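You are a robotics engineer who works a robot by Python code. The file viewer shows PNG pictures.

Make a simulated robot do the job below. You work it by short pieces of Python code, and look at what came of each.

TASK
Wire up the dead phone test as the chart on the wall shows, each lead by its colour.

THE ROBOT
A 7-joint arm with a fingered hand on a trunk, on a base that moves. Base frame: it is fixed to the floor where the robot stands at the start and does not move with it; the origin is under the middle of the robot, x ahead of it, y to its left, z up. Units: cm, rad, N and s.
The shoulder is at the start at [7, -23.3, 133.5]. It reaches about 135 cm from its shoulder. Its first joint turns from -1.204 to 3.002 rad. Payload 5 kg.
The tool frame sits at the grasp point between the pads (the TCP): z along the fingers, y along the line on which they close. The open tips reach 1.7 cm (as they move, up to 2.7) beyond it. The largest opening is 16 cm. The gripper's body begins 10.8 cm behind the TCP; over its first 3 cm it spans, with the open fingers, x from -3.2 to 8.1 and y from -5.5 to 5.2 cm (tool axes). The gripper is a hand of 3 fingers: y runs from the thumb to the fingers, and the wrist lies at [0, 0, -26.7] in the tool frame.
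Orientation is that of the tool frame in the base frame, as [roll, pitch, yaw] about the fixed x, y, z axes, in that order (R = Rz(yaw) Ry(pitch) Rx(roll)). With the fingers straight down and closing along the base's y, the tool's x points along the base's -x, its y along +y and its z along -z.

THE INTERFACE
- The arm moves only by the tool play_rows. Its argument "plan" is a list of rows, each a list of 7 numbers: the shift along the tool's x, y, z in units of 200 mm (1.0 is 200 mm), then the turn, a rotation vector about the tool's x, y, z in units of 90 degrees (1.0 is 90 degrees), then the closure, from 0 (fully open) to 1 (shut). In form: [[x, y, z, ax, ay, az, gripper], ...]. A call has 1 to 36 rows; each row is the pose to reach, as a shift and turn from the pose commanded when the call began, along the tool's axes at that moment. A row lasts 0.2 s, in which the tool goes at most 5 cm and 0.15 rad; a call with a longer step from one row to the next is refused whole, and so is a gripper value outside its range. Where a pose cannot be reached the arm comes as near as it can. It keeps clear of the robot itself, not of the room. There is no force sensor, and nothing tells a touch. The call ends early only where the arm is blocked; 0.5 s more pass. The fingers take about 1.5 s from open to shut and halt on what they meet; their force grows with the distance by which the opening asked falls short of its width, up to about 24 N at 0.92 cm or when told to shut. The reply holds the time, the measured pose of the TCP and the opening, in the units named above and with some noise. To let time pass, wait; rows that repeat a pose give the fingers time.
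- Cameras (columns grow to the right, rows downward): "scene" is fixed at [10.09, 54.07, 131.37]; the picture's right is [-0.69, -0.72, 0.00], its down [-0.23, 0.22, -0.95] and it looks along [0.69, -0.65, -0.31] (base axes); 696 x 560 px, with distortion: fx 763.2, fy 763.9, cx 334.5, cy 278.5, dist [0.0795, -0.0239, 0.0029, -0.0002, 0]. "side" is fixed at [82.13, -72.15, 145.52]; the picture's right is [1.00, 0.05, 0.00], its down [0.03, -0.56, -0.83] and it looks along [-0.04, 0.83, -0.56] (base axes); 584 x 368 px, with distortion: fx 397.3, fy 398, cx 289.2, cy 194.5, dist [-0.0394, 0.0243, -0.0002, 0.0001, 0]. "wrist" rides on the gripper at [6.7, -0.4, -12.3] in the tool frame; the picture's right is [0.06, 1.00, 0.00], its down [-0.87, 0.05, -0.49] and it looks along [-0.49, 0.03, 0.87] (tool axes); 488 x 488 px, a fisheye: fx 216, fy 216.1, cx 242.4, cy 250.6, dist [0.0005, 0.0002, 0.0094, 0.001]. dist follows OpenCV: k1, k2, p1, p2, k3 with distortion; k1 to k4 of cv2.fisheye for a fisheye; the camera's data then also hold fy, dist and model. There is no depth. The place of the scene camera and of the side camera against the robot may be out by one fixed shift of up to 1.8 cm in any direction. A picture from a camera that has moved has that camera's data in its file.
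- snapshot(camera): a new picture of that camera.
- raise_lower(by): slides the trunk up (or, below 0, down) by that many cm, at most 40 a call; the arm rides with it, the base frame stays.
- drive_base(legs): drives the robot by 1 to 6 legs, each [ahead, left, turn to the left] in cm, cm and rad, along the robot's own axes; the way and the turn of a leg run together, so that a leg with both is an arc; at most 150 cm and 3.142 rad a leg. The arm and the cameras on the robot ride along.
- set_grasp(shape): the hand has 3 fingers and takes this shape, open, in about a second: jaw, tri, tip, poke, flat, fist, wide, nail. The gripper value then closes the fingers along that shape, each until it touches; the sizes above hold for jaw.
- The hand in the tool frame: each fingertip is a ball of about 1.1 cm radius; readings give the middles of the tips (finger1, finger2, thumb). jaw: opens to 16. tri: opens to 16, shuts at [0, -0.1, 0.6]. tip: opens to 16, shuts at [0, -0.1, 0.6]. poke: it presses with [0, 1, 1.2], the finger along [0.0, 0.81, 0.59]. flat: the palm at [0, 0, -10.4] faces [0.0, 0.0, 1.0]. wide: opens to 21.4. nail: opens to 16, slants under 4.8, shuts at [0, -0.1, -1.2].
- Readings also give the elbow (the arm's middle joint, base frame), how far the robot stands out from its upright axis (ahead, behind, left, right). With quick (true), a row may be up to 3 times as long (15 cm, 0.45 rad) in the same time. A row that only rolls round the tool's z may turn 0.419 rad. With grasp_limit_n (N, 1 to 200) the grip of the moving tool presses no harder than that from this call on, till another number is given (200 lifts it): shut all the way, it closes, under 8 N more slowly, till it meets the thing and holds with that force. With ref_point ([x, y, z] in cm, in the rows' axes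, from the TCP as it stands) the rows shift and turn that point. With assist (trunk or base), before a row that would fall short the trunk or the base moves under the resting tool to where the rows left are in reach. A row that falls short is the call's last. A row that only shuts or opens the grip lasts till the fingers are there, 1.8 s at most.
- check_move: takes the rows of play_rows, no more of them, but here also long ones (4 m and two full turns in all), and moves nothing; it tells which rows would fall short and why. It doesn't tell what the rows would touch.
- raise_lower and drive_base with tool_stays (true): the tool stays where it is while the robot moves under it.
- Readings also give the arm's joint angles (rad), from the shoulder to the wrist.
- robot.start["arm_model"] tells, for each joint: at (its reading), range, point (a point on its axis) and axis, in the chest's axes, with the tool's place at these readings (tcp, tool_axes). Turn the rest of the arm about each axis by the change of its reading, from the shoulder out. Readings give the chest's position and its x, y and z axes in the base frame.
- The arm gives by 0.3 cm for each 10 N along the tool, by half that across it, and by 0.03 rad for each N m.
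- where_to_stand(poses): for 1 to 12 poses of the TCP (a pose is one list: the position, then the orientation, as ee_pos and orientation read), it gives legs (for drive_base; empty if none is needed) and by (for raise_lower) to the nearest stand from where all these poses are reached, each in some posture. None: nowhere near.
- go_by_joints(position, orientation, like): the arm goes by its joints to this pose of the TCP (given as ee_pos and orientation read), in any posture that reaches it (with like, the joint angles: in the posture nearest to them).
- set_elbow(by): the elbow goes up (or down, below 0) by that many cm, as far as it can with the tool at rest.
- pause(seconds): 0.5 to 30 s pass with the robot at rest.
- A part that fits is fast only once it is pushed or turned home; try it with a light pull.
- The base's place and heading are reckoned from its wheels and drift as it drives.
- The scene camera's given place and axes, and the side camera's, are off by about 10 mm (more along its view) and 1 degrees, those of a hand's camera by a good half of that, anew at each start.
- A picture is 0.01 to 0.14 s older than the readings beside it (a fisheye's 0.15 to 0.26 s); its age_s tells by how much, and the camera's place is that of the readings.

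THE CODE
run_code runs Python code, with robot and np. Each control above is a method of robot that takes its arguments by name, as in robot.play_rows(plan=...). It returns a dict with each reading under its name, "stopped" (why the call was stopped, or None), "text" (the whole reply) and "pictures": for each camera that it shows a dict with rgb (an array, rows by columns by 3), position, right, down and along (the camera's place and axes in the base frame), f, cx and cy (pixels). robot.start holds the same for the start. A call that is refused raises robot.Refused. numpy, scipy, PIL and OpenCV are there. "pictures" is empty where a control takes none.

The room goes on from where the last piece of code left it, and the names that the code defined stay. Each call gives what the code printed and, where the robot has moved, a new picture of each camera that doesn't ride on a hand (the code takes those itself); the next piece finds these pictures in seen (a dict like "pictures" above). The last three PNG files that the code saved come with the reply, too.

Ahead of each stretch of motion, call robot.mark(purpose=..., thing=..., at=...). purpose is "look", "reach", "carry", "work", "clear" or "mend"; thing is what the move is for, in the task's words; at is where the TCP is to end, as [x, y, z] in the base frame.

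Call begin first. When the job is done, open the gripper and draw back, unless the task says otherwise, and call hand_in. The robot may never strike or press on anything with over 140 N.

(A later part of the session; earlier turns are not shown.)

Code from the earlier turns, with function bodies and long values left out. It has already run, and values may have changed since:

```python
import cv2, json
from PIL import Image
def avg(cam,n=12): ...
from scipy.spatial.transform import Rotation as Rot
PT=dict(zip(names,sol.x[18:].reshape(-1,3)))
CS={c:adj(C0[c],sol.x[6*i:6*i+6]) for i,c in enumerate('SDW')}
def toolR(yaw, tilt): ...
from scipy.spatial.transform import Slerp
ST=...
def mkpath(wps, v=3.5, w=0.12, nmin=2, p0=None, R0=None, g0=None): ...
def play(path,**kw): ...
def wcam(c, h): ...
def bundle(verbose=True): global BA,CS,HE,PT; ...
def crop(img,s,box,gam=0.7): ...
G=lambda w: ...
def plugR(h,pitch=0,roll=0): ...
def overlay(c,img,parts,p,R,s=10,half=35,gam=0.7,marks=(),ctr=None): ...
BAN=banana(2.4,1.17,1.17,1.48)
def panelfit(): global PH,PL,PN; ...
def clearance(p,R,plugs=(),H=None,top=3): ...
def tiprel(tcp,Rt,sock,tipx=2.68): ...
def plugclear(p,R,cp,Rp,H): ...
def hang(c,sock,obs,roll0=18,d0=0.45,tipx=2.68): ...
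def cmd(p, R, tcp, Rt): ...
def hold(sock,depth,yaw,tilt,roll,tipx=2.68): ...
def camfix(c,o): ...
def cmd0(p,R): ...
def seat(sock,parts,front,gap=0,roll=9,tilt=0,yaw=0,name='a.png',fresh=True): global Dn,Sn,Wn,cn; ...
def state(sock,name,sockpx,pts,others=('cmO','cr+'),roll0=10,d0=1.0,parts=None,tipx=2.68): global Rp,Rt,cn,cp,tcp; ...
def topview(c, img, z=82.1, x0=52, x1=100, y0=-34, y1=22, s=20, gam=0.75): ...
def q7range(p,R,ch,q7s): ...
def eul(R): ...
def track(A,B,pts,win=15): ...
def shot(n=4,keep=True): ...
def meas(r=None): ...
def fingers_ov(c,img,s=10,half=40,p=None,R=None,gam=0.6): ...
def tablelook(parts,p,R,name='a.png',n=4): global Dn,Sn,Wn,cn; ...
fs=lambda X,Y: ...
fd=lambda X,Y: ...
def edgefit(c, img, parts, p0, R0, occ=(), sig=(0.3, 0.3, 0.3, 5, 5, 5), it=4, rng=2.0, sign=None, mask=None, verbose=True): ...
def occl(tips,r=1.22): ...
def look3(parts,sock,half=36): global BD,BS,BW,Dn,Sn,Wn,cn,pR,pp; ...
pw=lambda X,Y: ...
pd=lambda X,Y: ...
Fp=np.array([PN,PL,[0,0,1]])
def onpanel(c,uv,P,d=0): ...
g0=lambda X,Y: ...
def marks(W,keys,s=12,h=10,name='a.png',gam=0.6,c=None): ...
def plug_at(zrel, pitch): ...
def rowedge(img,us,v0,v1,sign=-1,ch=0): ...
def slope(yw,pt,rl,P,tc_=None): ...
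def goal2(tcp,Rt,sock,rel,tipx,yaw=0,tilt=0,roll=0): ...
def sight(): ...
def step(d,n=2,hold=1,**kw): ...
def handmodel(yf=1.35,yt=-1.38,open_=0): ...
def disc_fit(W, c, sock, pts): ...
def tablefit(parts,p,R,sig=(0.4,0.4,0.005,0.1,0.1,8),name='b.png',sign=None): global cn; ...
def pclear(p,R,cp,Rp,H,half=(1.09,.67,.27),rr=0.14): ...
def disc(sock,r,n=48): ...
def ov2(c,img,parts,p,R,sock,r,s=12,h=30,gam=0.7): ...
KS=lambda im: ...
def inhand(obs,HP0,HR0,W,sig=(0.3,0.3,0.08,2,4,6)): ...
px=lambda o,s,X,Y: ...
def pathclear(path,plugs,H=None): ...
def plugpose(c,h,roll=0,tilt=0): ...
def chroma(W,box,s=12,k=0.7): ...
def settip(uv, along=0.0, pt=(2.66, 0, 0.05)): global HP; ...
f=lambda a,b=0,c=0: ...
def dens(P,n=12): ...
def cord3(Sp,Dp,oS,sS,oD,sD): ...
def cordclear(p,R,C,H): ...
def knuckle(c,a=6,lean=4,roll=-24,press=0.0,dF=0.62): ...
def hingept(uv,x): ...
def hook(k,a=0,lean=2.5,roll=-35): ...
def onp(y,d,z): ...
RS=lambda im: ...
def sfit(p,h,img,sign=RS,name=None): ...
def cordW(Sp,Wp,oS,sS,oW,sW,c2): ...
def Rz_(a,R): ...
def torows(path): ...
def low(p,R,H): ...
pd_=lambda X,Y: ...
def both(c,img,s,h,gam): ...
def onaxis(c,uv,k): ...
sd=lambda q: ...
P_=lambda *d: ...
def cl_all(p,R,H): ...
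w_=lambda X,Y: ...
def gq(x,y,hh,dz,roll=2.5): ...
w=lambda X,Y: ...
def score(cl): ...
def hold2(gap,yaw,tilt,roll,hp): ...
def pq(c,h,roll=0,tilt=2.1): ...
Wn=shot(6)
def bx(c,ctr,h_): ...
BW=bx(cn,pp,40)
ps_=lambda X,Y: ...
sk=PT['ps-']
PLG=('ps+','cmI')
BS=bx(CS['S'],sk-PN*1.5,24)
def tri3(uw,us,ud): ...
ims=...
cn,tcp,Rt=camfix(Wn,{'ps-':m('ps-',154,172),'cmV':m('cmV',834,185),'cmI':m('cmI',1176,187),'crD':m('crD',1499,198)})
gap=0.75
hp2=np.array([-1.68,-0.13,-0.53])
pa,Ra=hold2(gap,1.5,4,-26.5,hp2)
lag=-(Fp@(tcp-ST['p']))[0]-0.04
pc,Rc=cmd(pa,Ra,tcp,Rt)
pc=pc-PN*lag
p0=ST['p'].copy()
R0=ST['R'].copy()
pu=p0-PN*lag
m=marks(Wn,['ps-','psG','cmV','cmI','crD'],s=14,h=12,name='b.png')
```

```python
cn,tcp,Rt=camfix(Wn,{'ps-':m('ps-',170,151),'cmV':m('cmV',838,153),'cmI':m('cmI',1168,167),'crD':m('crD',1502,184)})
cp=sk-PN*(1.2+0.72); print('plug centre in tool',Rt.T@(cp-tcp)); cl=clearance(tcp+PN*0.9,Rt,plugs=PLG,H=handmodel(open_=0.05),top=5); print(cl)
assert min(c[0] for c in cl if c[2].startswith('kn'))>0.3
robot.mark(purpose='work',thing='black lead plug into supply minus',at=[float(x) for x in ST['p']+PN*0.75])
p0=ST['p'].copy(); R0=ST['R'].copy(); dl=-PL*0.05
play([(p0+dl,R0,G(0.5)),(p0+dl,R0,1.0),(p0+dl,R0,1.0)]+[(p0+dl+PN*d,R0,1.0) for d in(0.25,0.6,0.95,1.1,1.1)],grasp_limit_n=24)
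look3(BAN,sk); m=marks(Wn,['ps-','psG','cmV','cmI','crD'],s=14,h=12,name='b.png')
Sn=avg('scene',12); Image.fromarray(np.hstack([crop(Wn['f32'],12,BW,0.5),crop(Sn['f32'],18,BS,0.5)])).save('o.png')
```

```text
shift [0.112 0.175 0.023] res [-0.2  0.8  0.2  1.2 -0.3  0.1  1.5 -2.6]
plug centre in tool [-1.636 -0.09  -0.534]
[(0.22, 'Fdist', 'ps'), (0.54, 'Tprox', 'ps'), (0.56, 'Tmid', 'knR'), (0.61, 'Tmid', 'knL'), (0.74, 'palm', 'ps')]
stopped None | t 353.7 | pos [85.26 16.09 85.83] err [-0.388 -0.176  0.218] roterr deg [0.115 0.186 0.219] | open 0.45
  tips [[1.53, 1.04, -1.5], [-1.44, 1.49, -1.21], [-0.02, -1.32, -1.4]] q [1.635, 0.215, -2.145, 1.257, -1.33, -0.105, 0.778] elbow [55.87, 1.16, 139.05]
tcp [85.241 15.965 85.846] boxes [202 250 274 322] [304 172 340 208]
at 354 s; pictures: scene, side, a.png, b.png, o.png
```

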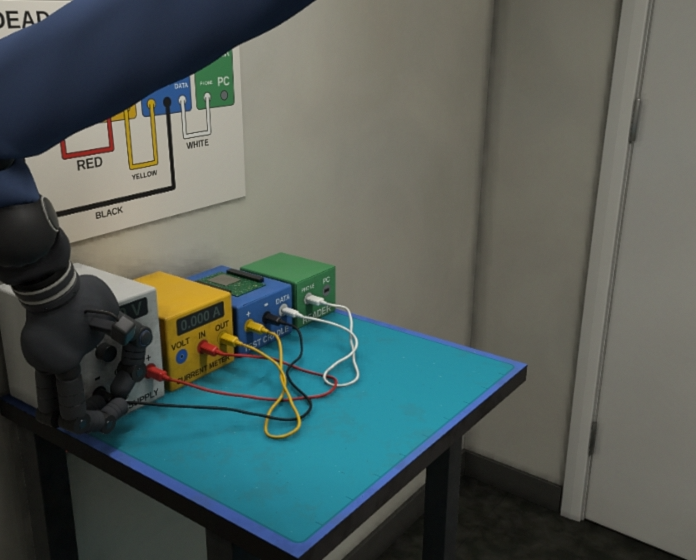

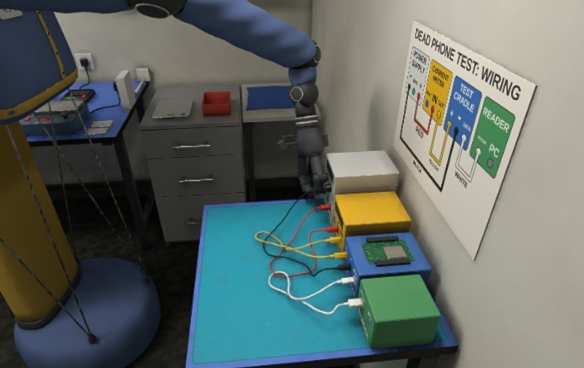

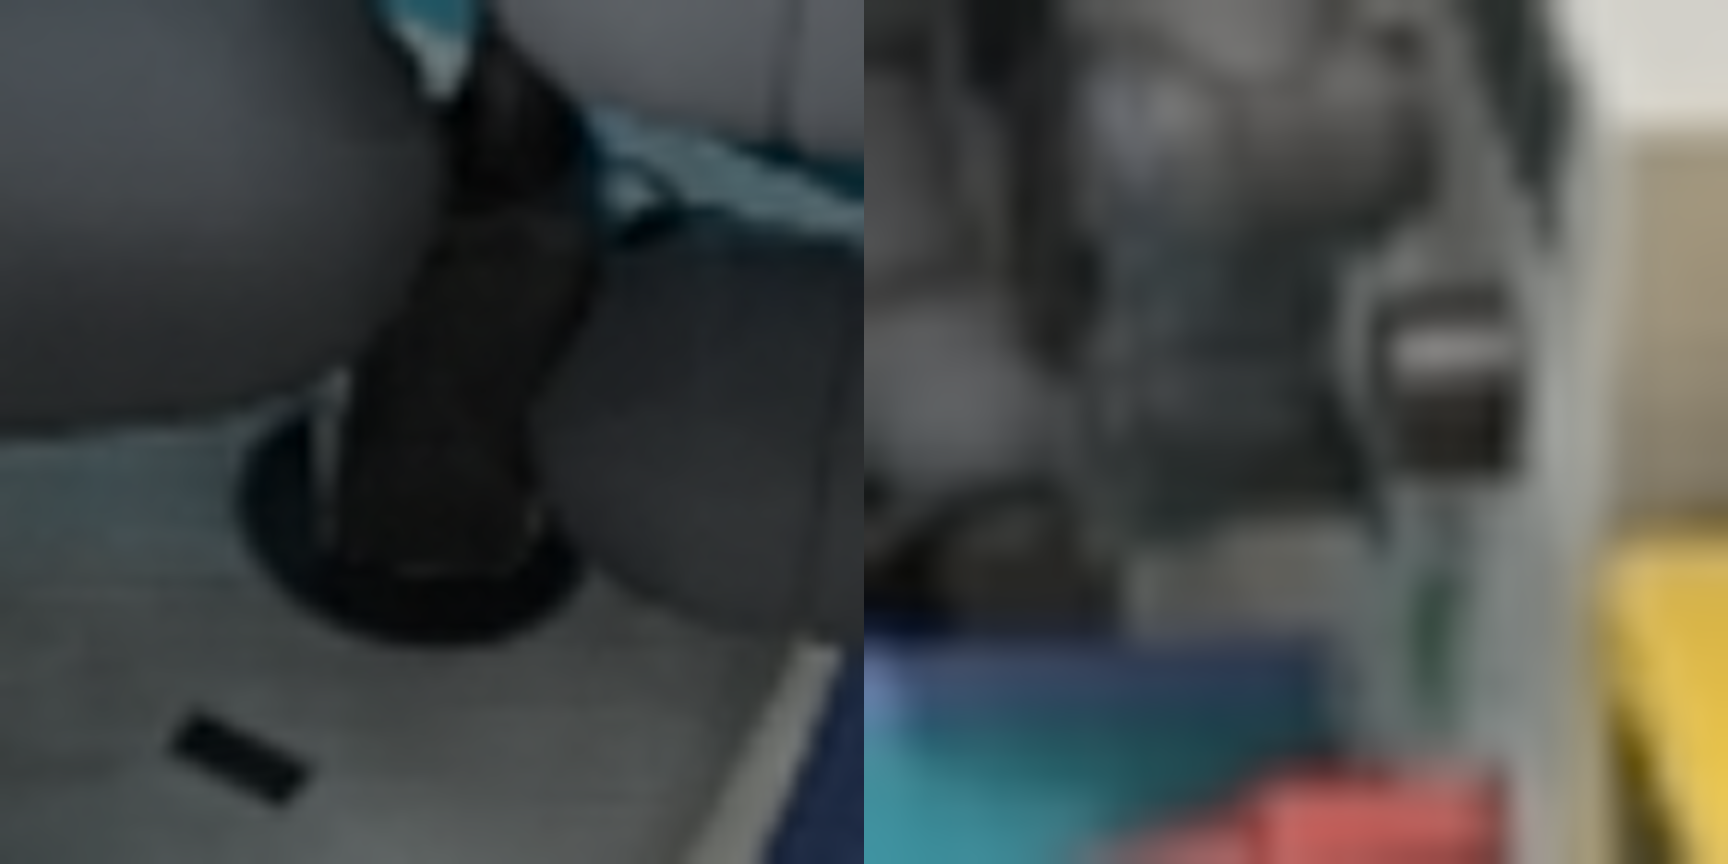

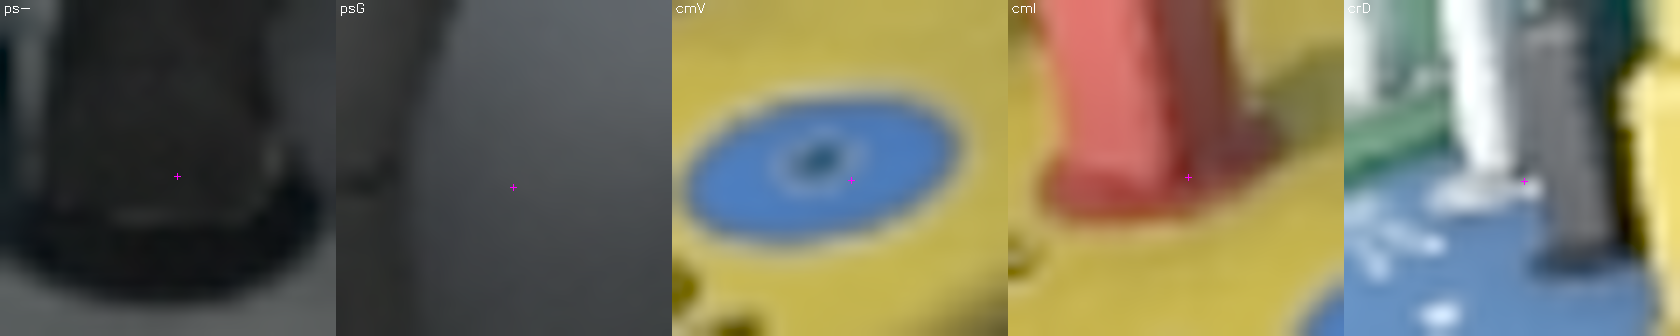

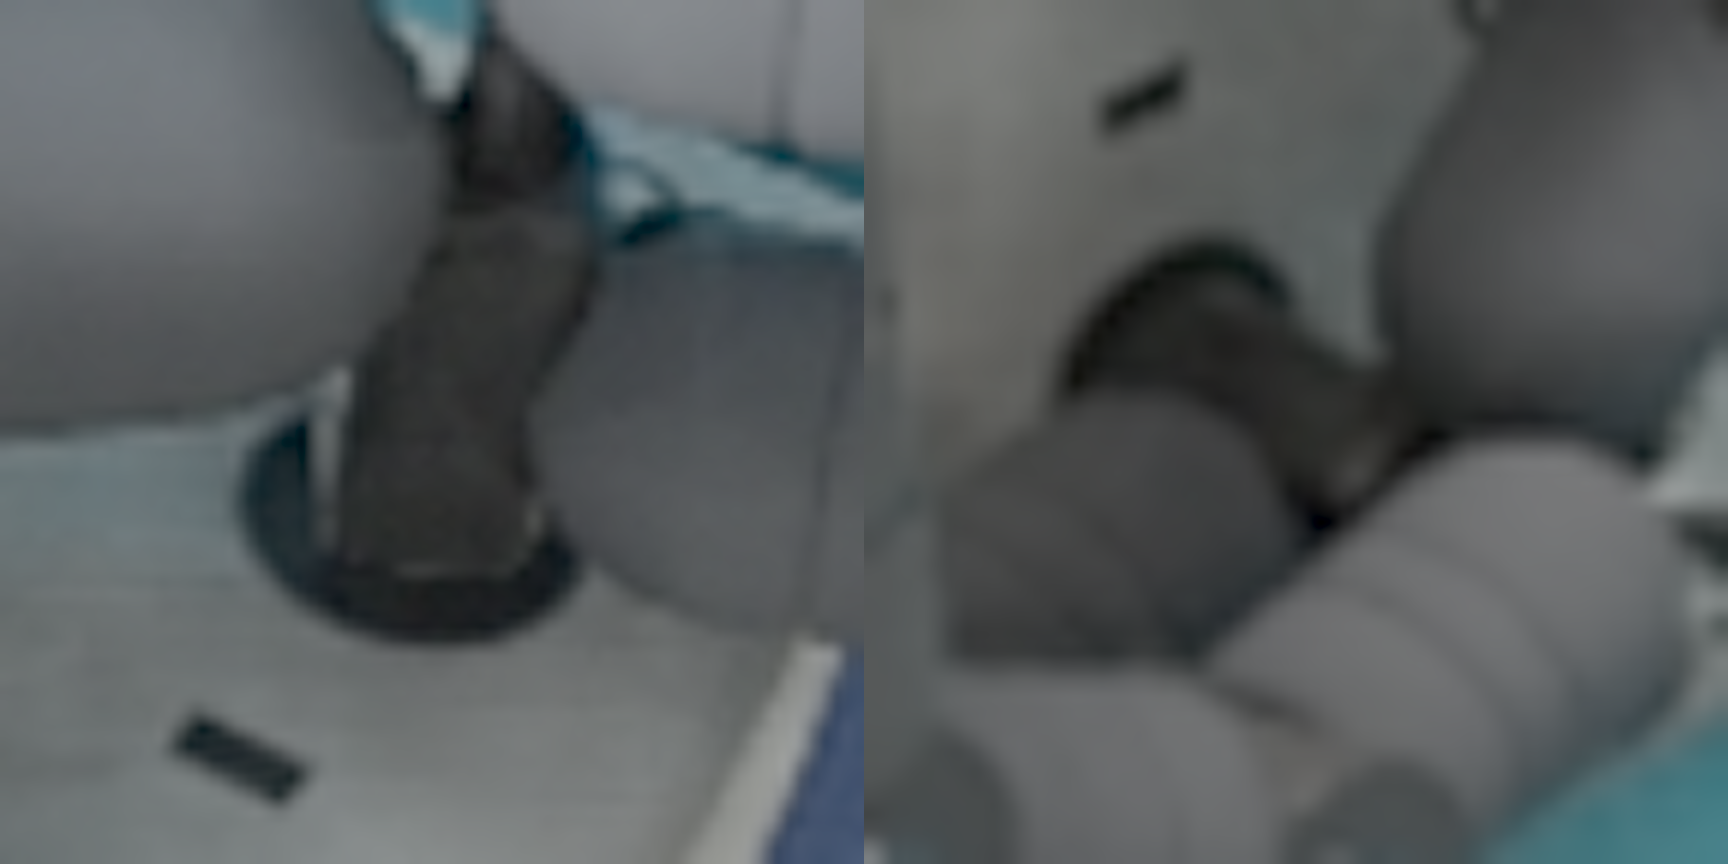

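```python
Wprev=Wn; BWp=BW.copy()
step((0.42,-0.02,0),n=2,hold=1)
Wn=shot(6)
Image.fromarray(np.hstack([crop(Wprev['f32'],12,BWp,0.5),crop(Wn['f32'],12,BWp,0.5)])).save('a.png')
```

```text
stopped None | t 354.4 | pos [85.37 16.14 85.74] err [-0.697 -0.169  0.128] roterr deg [0.043 0.225 0.503] | open 0.45
  tips [[1.53, 1.04, -1.5], [-1.44, 1.49, -1.21], [-0.02, -1.32, -1.4]] q [1.634, 0.213, -2.147, 1.25, -1.328, -0.103, 0.771] elbow [56.0, 1.31, 138.78]
at 354 s; pictures: scene, side, a.png
```

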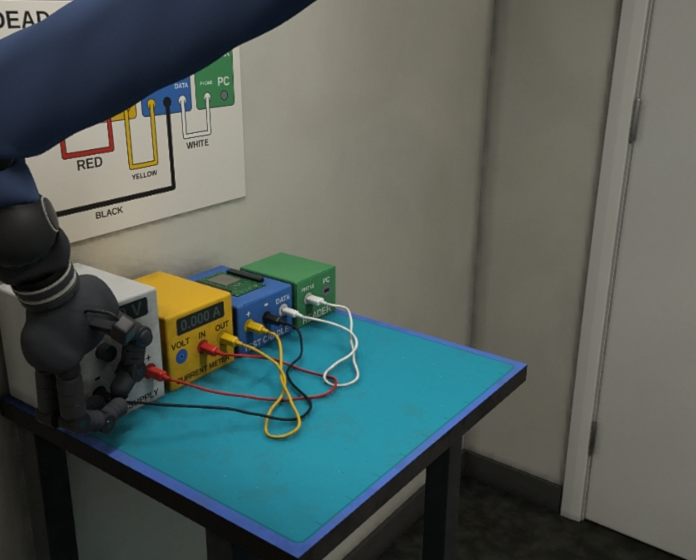

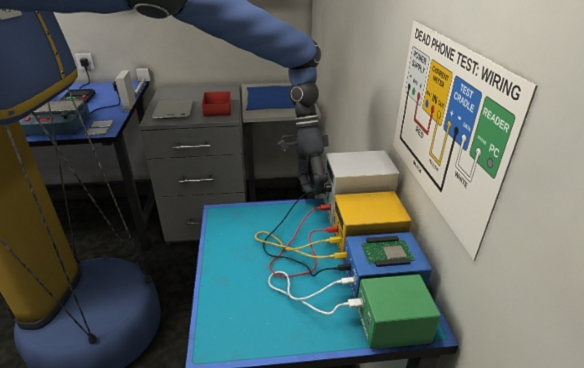

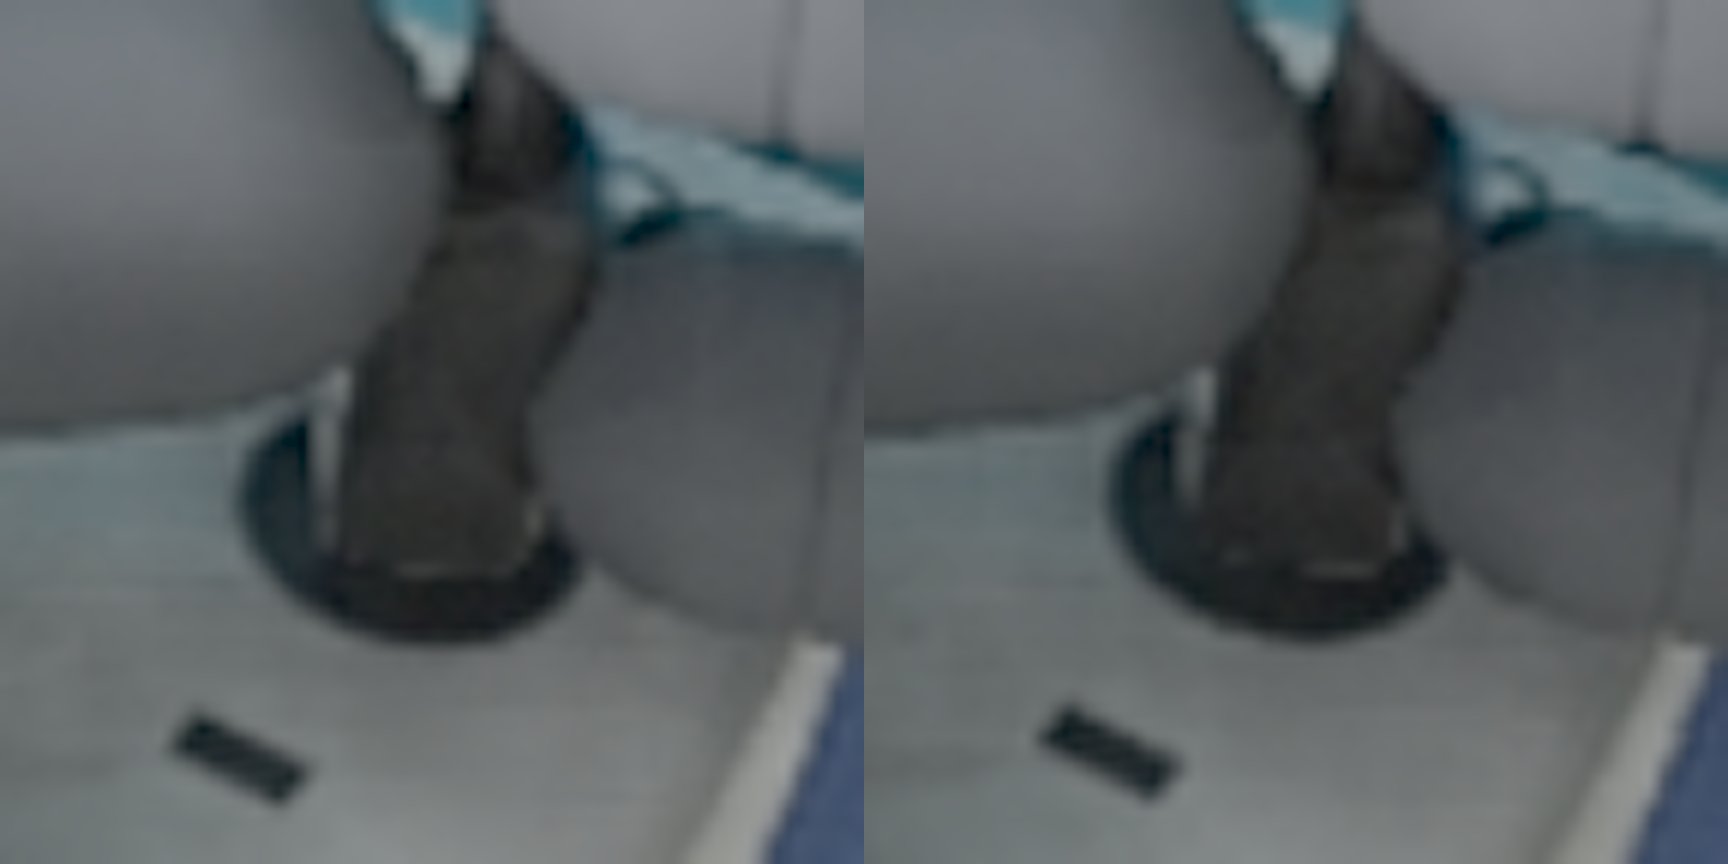

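```python
robot.mark(purpose='work',thing='light pull on the black plug in supply minus',at=[float(x) for x in ST['p']-PN*1.0])
p0=ST['p'].copy(); R0=ST['R'].copy(); Wprev=Wn
play([(p0-PN*0.35,R0,1.0),(p0-PN*0.6,R0,G(0.1)),(p0-PN*0.85,R0,G(0.1)),(p0-PN*1.0,R0,G(0.1)),(p0-PN*1.0,R0,G(0.1))],grasp_limit_n=7)
Wn=shot(6)
Image.fromarray(np.hstack([crop(Wprev['f32'],12,BWp,0.5),crop(Wn['f32'],12,BWp,0.5)])).save('a.png')
```

```text
stopped None | t 355.8 | pos [85.08 16.04 85.92] err [ 0.002 -0.118  0.308] roterr deg [-0.011  0.208  0.273] | open 0.39
  tips [[1.56, 1.07, -1.17], [-1.5, 1.5, -1.07], [0.04, -1.31, -1.36]] q [1.639, 0.22, -2.142, 1.267, -1.333, -0.108, 0.785] elbow [55.5, 1.21, 139.36]
at 356 s; pictures: scene, side, a.png
```

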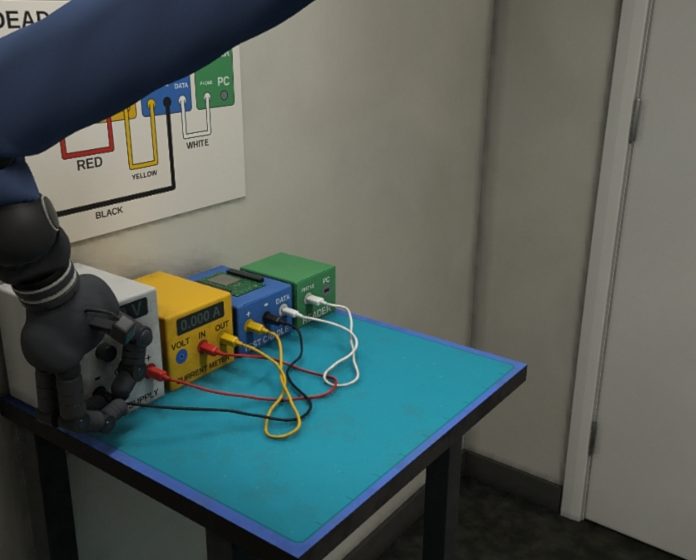

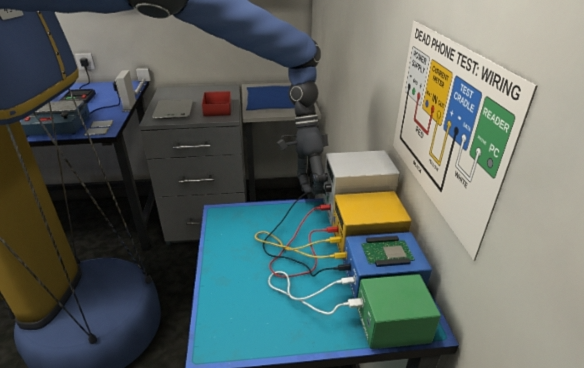

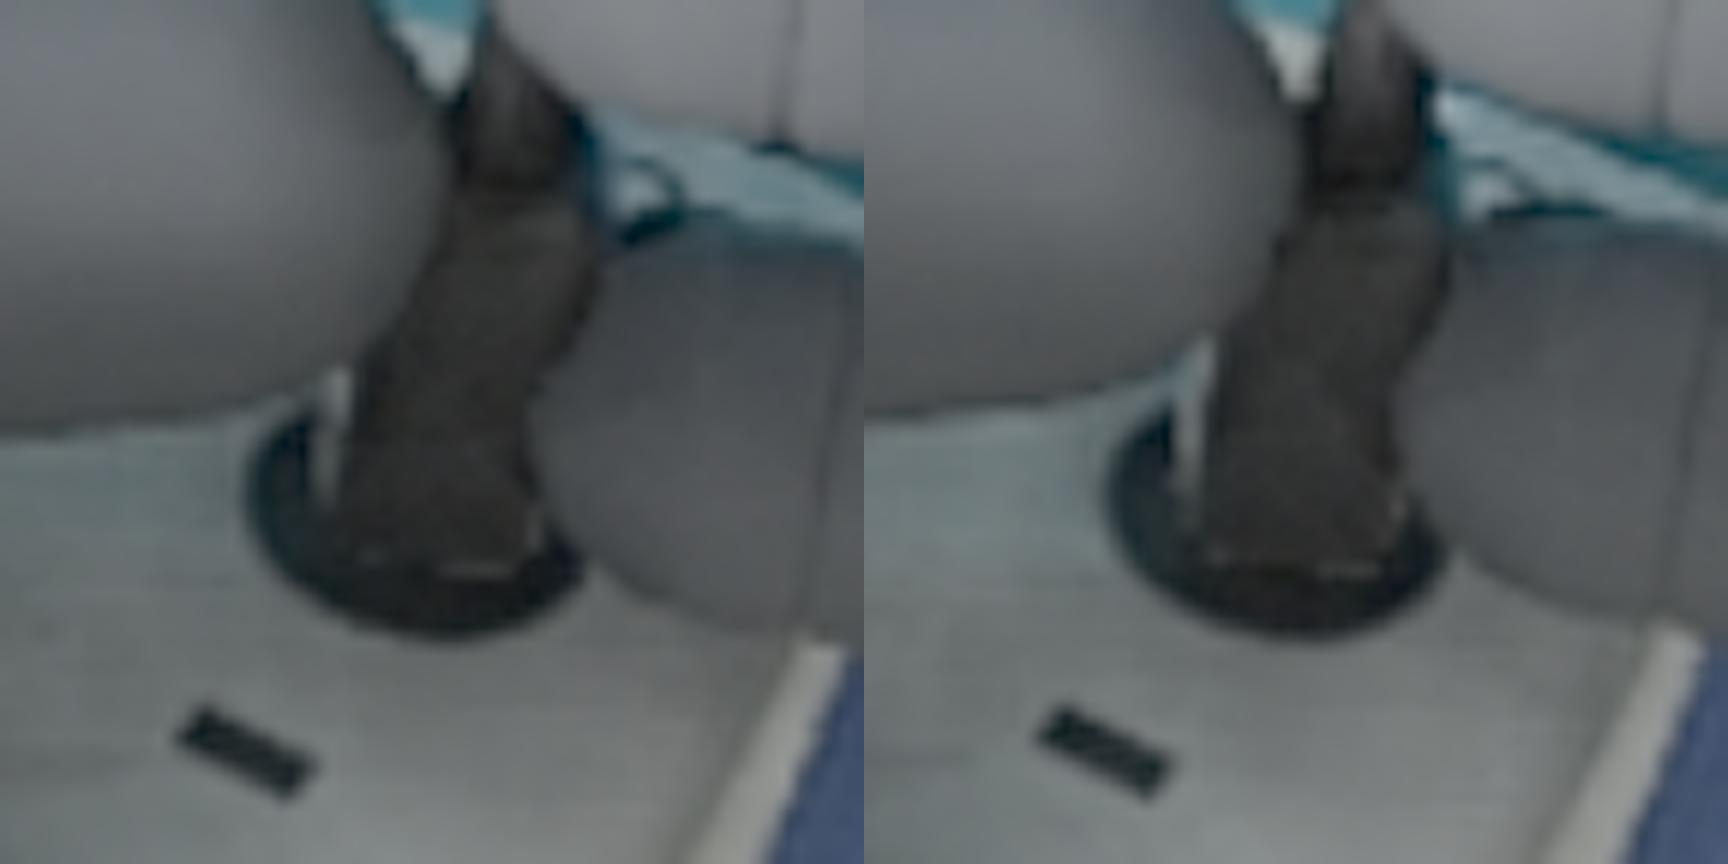

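```python
m=marks(Wn,['ps-','cmV','cmI','crD'],s=14,h=12,name='b.png')
p0=ST['p'].copy(); R0=ST['R'].copy(); off=np.array([0.0,0.05,0.25])
Rf=toolR(PH+4,0); sl=Slerp([0,1],Rot.from_matrix([R0,Rf]))
wA=p0-PN*0.9-R0[:,2]*0.7; wB=p0-PN*3.0-R0[:,2]*3.2; wF=np.array([73.0,13.0,100.0])
wps=[(wA,R0,G(1.3)),(wB,R0,G(1.8))]
path=[(p0+PN*0.1,R0,G(0.8)),(p0+PN*0.05,R0,G(1.15))]+mkpath(wps,v=1.3,g0=G(1.15))
for i,(p,R,g) in enumerate(path):
    op=max(0.05,(16*(1-g)-0.3)/2); print(i,(p+off).round(2),round(16*(1-g),2),clearance(p+off,R,plugs=('ps+',),H=handmodel(open_=op),top=3), plugclear(p+off,R,sk-PN*1.2,plugR(PH,0,-26),handmodel(open_=op))[:1])
print(np.degrees(Rot.from_matrix(R0.T@Rf).magnitude()))
```

```text
0 [85.18 16.22 85.86] 0.8 [(0.55, 'Fdist', 'ps'), (0.68, 'Tmid', 'knR'), (0.84, 'Tprox', 'knR')] [(-0.08, 'Fdist', 'body')]
1 [85.13 16.22 85.86] 1.15 [(0.62, 'Fdist', 'ps'), (0.64, 'Tmid', 'knR'), (0.8, 'Tprox', 'knR')] [(0.09, 'Fdist', 'body')]
2 [84.7  16.25 86.09] 1.21 [(1.03, 'Tmid', 'knR'), (1.04, 'Fdist', 'ps'), (1.06, 'Tprox', 'knR')] [(0.18, 'Fdist', 'body')]
3 [83.74 16.41 86.77] 1.37 [(1.66, 'Tmid', 'knL'), (1.76, 'Tmid', 'knR'), (1.9, 'Tdist', 'knL')] [(0.67, 'Bdist', 'cord')]
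4 [82.76 16.64 87.6 ] 1.56 [(2.5, 'Tmid', 'knL'), (2.54, 'Tdist', 'knL'), (2.55, 'Tmid', 'knR')] [(1.57, 'Fdist', 'cord')]
5 [81.93 16.9  88.44] 1.74 [(3.18, 'Tmid', 'knL'), (3.24, 'Tdist', 'knL'), (3.37, 'Tmid', 'knR')] [(2.37, 'Fdist', 'cord')]
6 [81.64 17.   88.77] 1.8 [(3.4, 'Tmid', 'knL'), (3.5, 'Tdist', 'knL'), (3.68, 'Tmid', 'knR')] [(2.69, 'Fdist', 'cord')]
24.84168543343192
at 356 s; pictures: b.png
```

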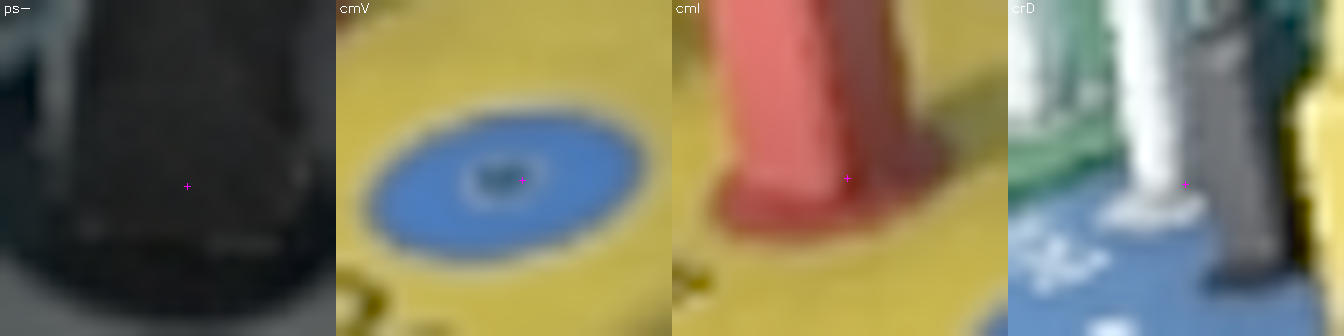

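```python
wF=np.array([72.0,12.0,104.0])
head=[(p0+PN*0.1,R0,G(0.8)),(p0+PN*0.05,R0,G(1.15)),(p0-PN*0.35-R0[:,2]*0.25,R0,G(1.2)),(p0-PN*1.2-R0[:,2]*1.05,R0,G(1.35)),(p0-PN*2.4-R0[:,2]*2.4,R0,G(1.6)),(p0-PN*3.9-R0[:,2]*4.2,sl(0.05).as_matrix(),G(2.2))]
pa_=head[-1][0]; us=[0.14,0.30,0.47,0.64,0.79,0.91,0.98,1.0]
tail=[(pa_+(wF-pa_)*u,sl(0.05+0.95*u).as_matrix(),G(2.2+13.8*u)) for u in us]
path=head+tail
for i,(p,R,g) in enumerate(path):
    op=max(0.05,(16*(1-g)-0.3)/2); print(i,(p+off).round(1),round(16*(1-g),1),clearance(p+off,R,plugs=('ps+',),H=handmodel(open_=op),top=1))
robot.mark(purpose='clear',thing='black lead plug in supply minus',at=[float(x) for x in wF])
play(path,grasp_limit_n=16)
Wn=shot(6); Sn=avg('scene',12); Dn=avg('side',16); cn=wcam(Wn,HE)
Image.fromarray(crop(Sn['f32'],6,[60,260,380,450],0.6)).save('a.png')
Image.fromarray(crop(Wn['f32'],3,[0,0,488,488],0.7)).save('b.png')
Image.fromarray(crop(Sn['f32'],6,[0,0,260,250],0.8)).save('c.png')
```

```text
0 [85.2 16.2 85.9] 0.8 [(0.55, 'Fdist', 'ps')]
1 [85.1 16.2 85.9] 1.2 [(0.62, 'Fdist', 'ps')]
2 [84.7 16.3 86.1] 1.2 [(1.04, 'Fdist', 'ps')]
3 [83.7 16.4 86.8] 1.3 [(1.64, 'Tmid', 'knL')]
4 [82.4 16.8 88. ] 1.6 [(2.83, 'Tmid', 'knL')]
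5 [80.6 17.3 89.7] 2.2 [(4.35, 'Tmid', 'knL')]
6 [79.4 16.5 91.7] 4.1 [(5.95, 'Tmid', 'knR')]
7 [78.  15.7 94.1] 6.3 [(7.95, 'Tmid', 'knR')]
8 [76.6 14.8 96.5] 8.7 [(9.85, 'Tmid', 'ps')]
9 [75.1 13.9 99. ] 11.0 [(11.91, 'Tmid', 'ps')]
10 [ 73.8  13.1 101.2] 13.1 [(13.93, 'Tmid', 'ps')]
11 [ 72.8  12.5 102.9] 14.8 [(15.65, 'Tmid', 'ps')]
12 [ 72.2  12.2 104. ] 15.7 [(16.69, 'Tmid', 'ps')]
13 [ 72.   12.  104.2] 16.0 [(16.98, 'Tmid', 'ps')]
stopped None | t 360.0 | pos [ 72.    11.98 104.23] err [ 0.   -0.02  0.23] roterr deg [0.033 0.007 0.046] | open 15.93
  tips [[1.51, 9.08, 0.57], [-1.56, 9.18, 0.71], [0.0, -9.21, 0.52]] q [1.922, 0.621, -2.042, 1.758, -1.265, 0.227, 0.878] elbow [45.48, -19.76, 152.17]
at 360 s; pictures: scene, side, a.png, b.png, c.png
```

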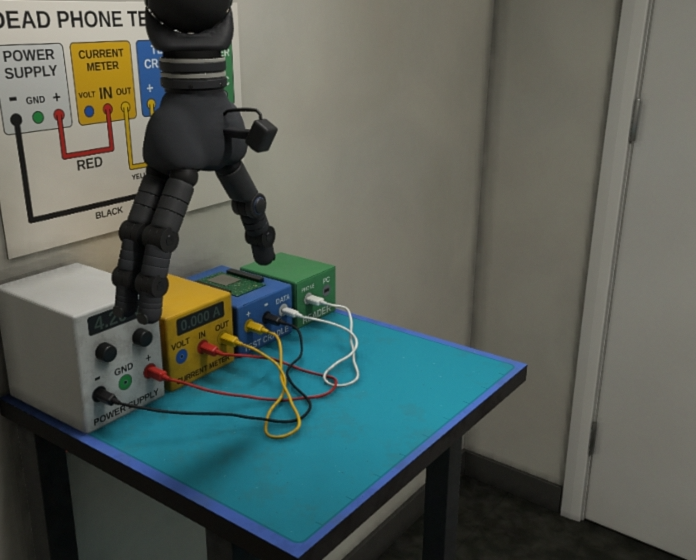

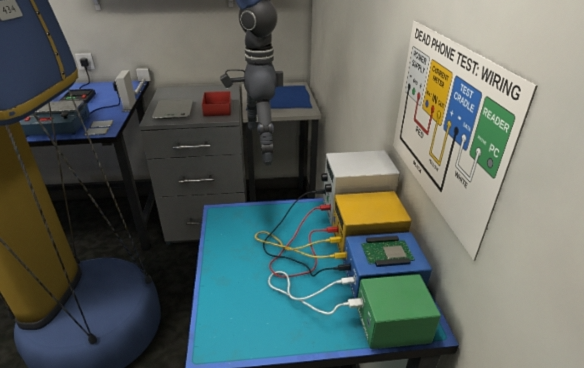

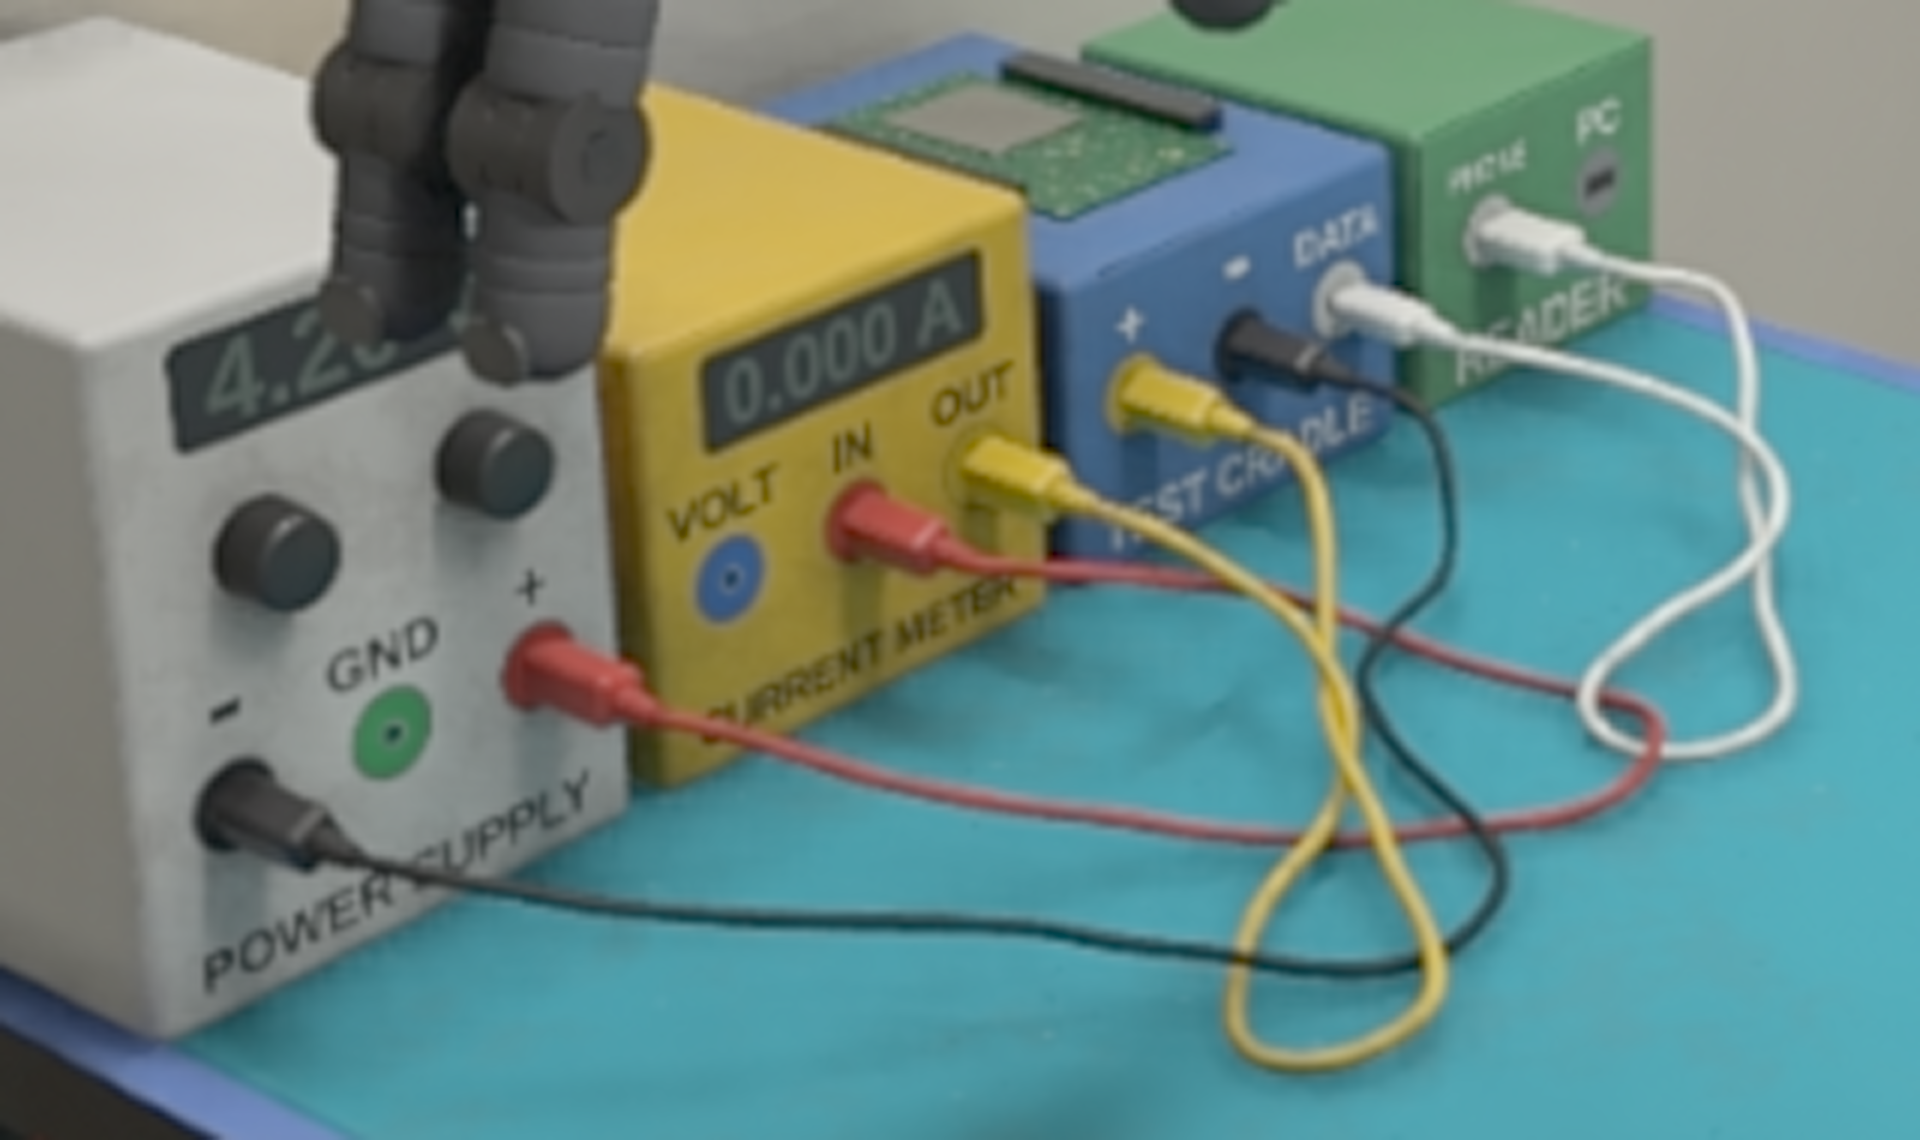

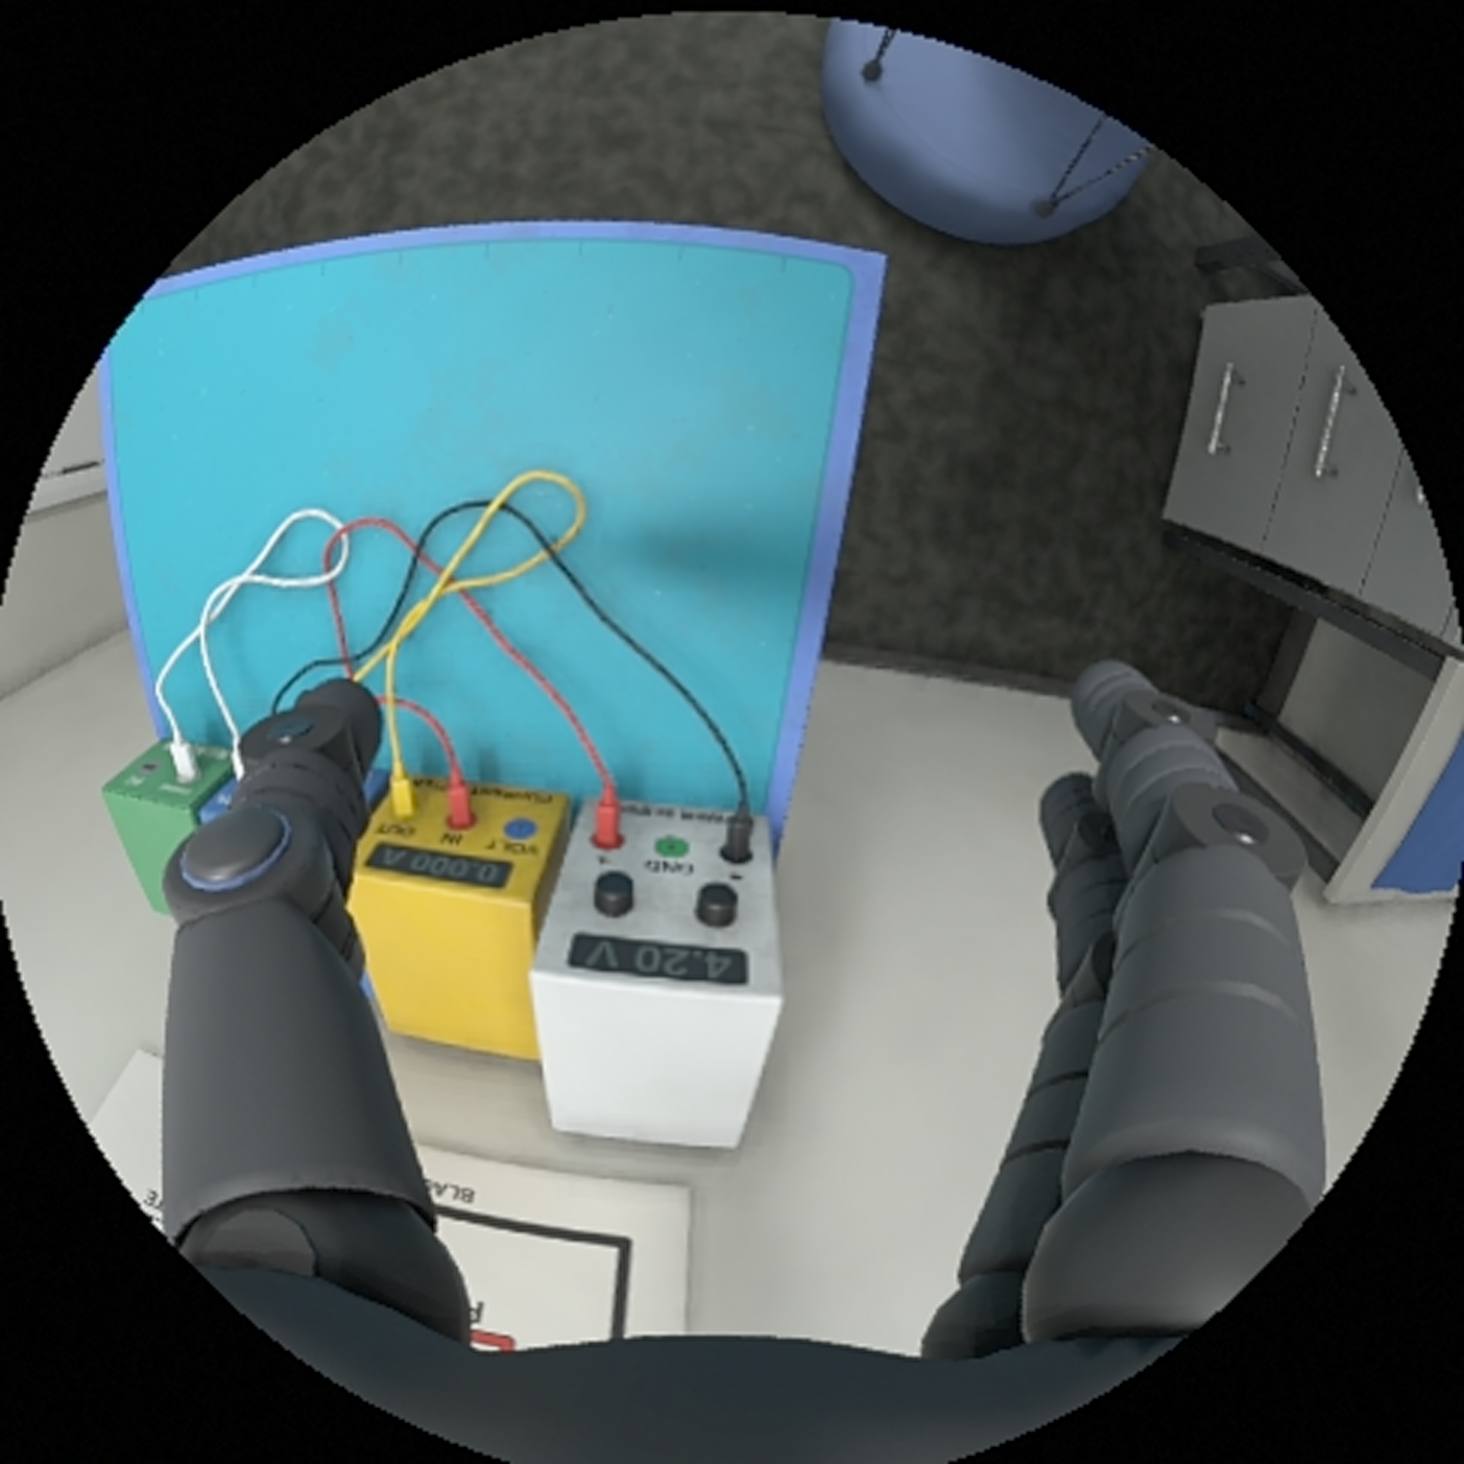

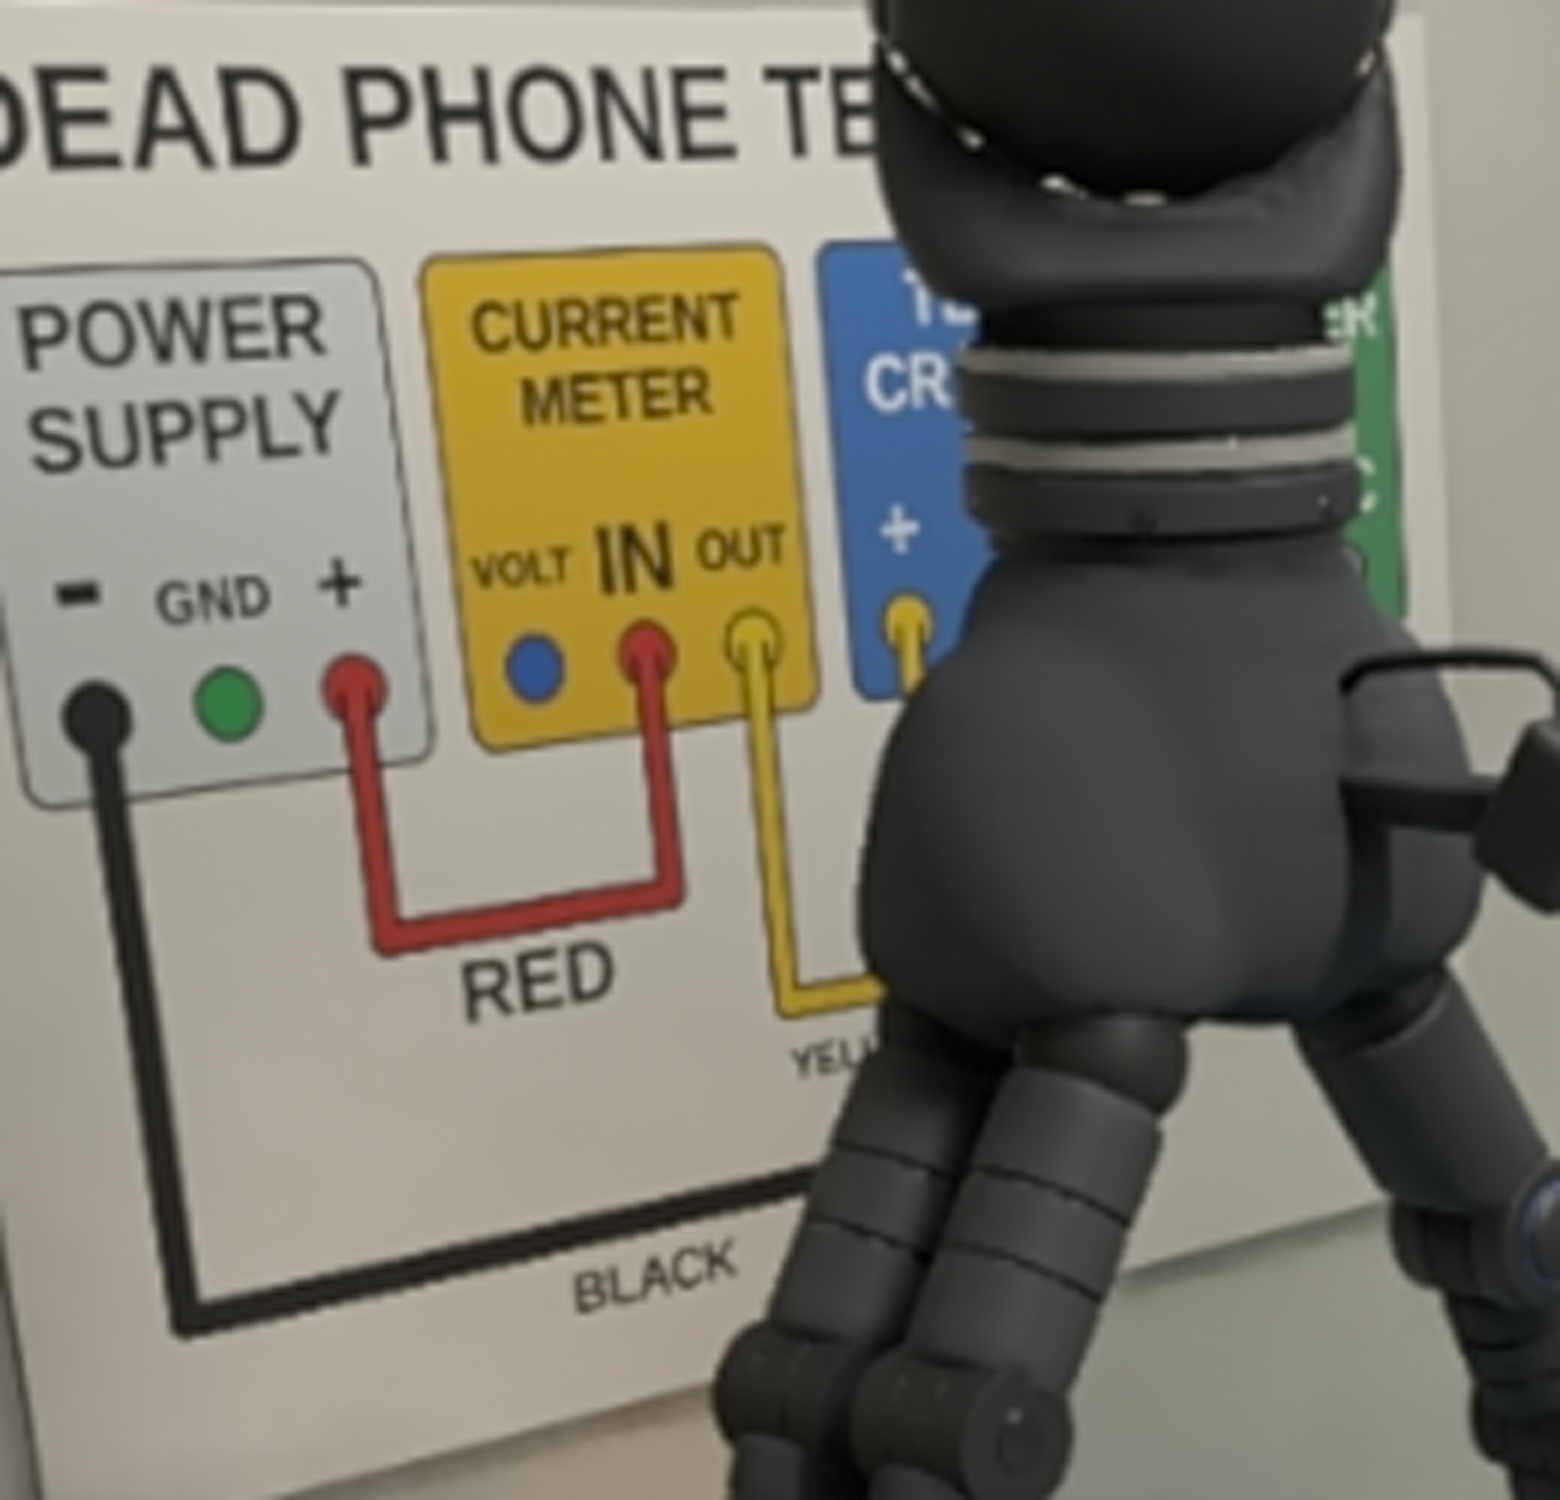

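```python
Sn=avg('scene',24); Dn=avg('side',24)
keys=['ps-','ps+','cmI','cmO','cr+','cr-']; rl={'ps-':-26,'ps+':0,'cmI':-23,'cmO':-20,'cr+':0,'cr-':0}
a=np.hstack([overlay(CS['S'],Sn['f32'],BAN[:1]+BAN[2:],PT[k]-PN*1.2,plugR(PH,0,rl[k]),8,20,gam=0.6) for k in keys])
b=np.hstack([overlay(CS['D'],Dn['f32'],BAN[:1]+BAN[2:],PT[k]-PN*1.2,plugR(PH,0,rl[k]),16,10,gam=0.6) for k in keys])
Image.fromarray(np.vstack([a,b])).save('a.png')
Image.fromarray(np.hstack([crop(Dn['f32'],12,[320,255,385,320],0.8),cv2.resize(crop(Sn['f32'],12,[265,275,335,345],0.8),(780,780))])).save('b.png')
Image.fromarray(crop(Dn['f32'],7,[390,10,545,270],0.9)).save('c.png')
```

```text
at 360 s; pictures: a.png, b.png, c.png
```

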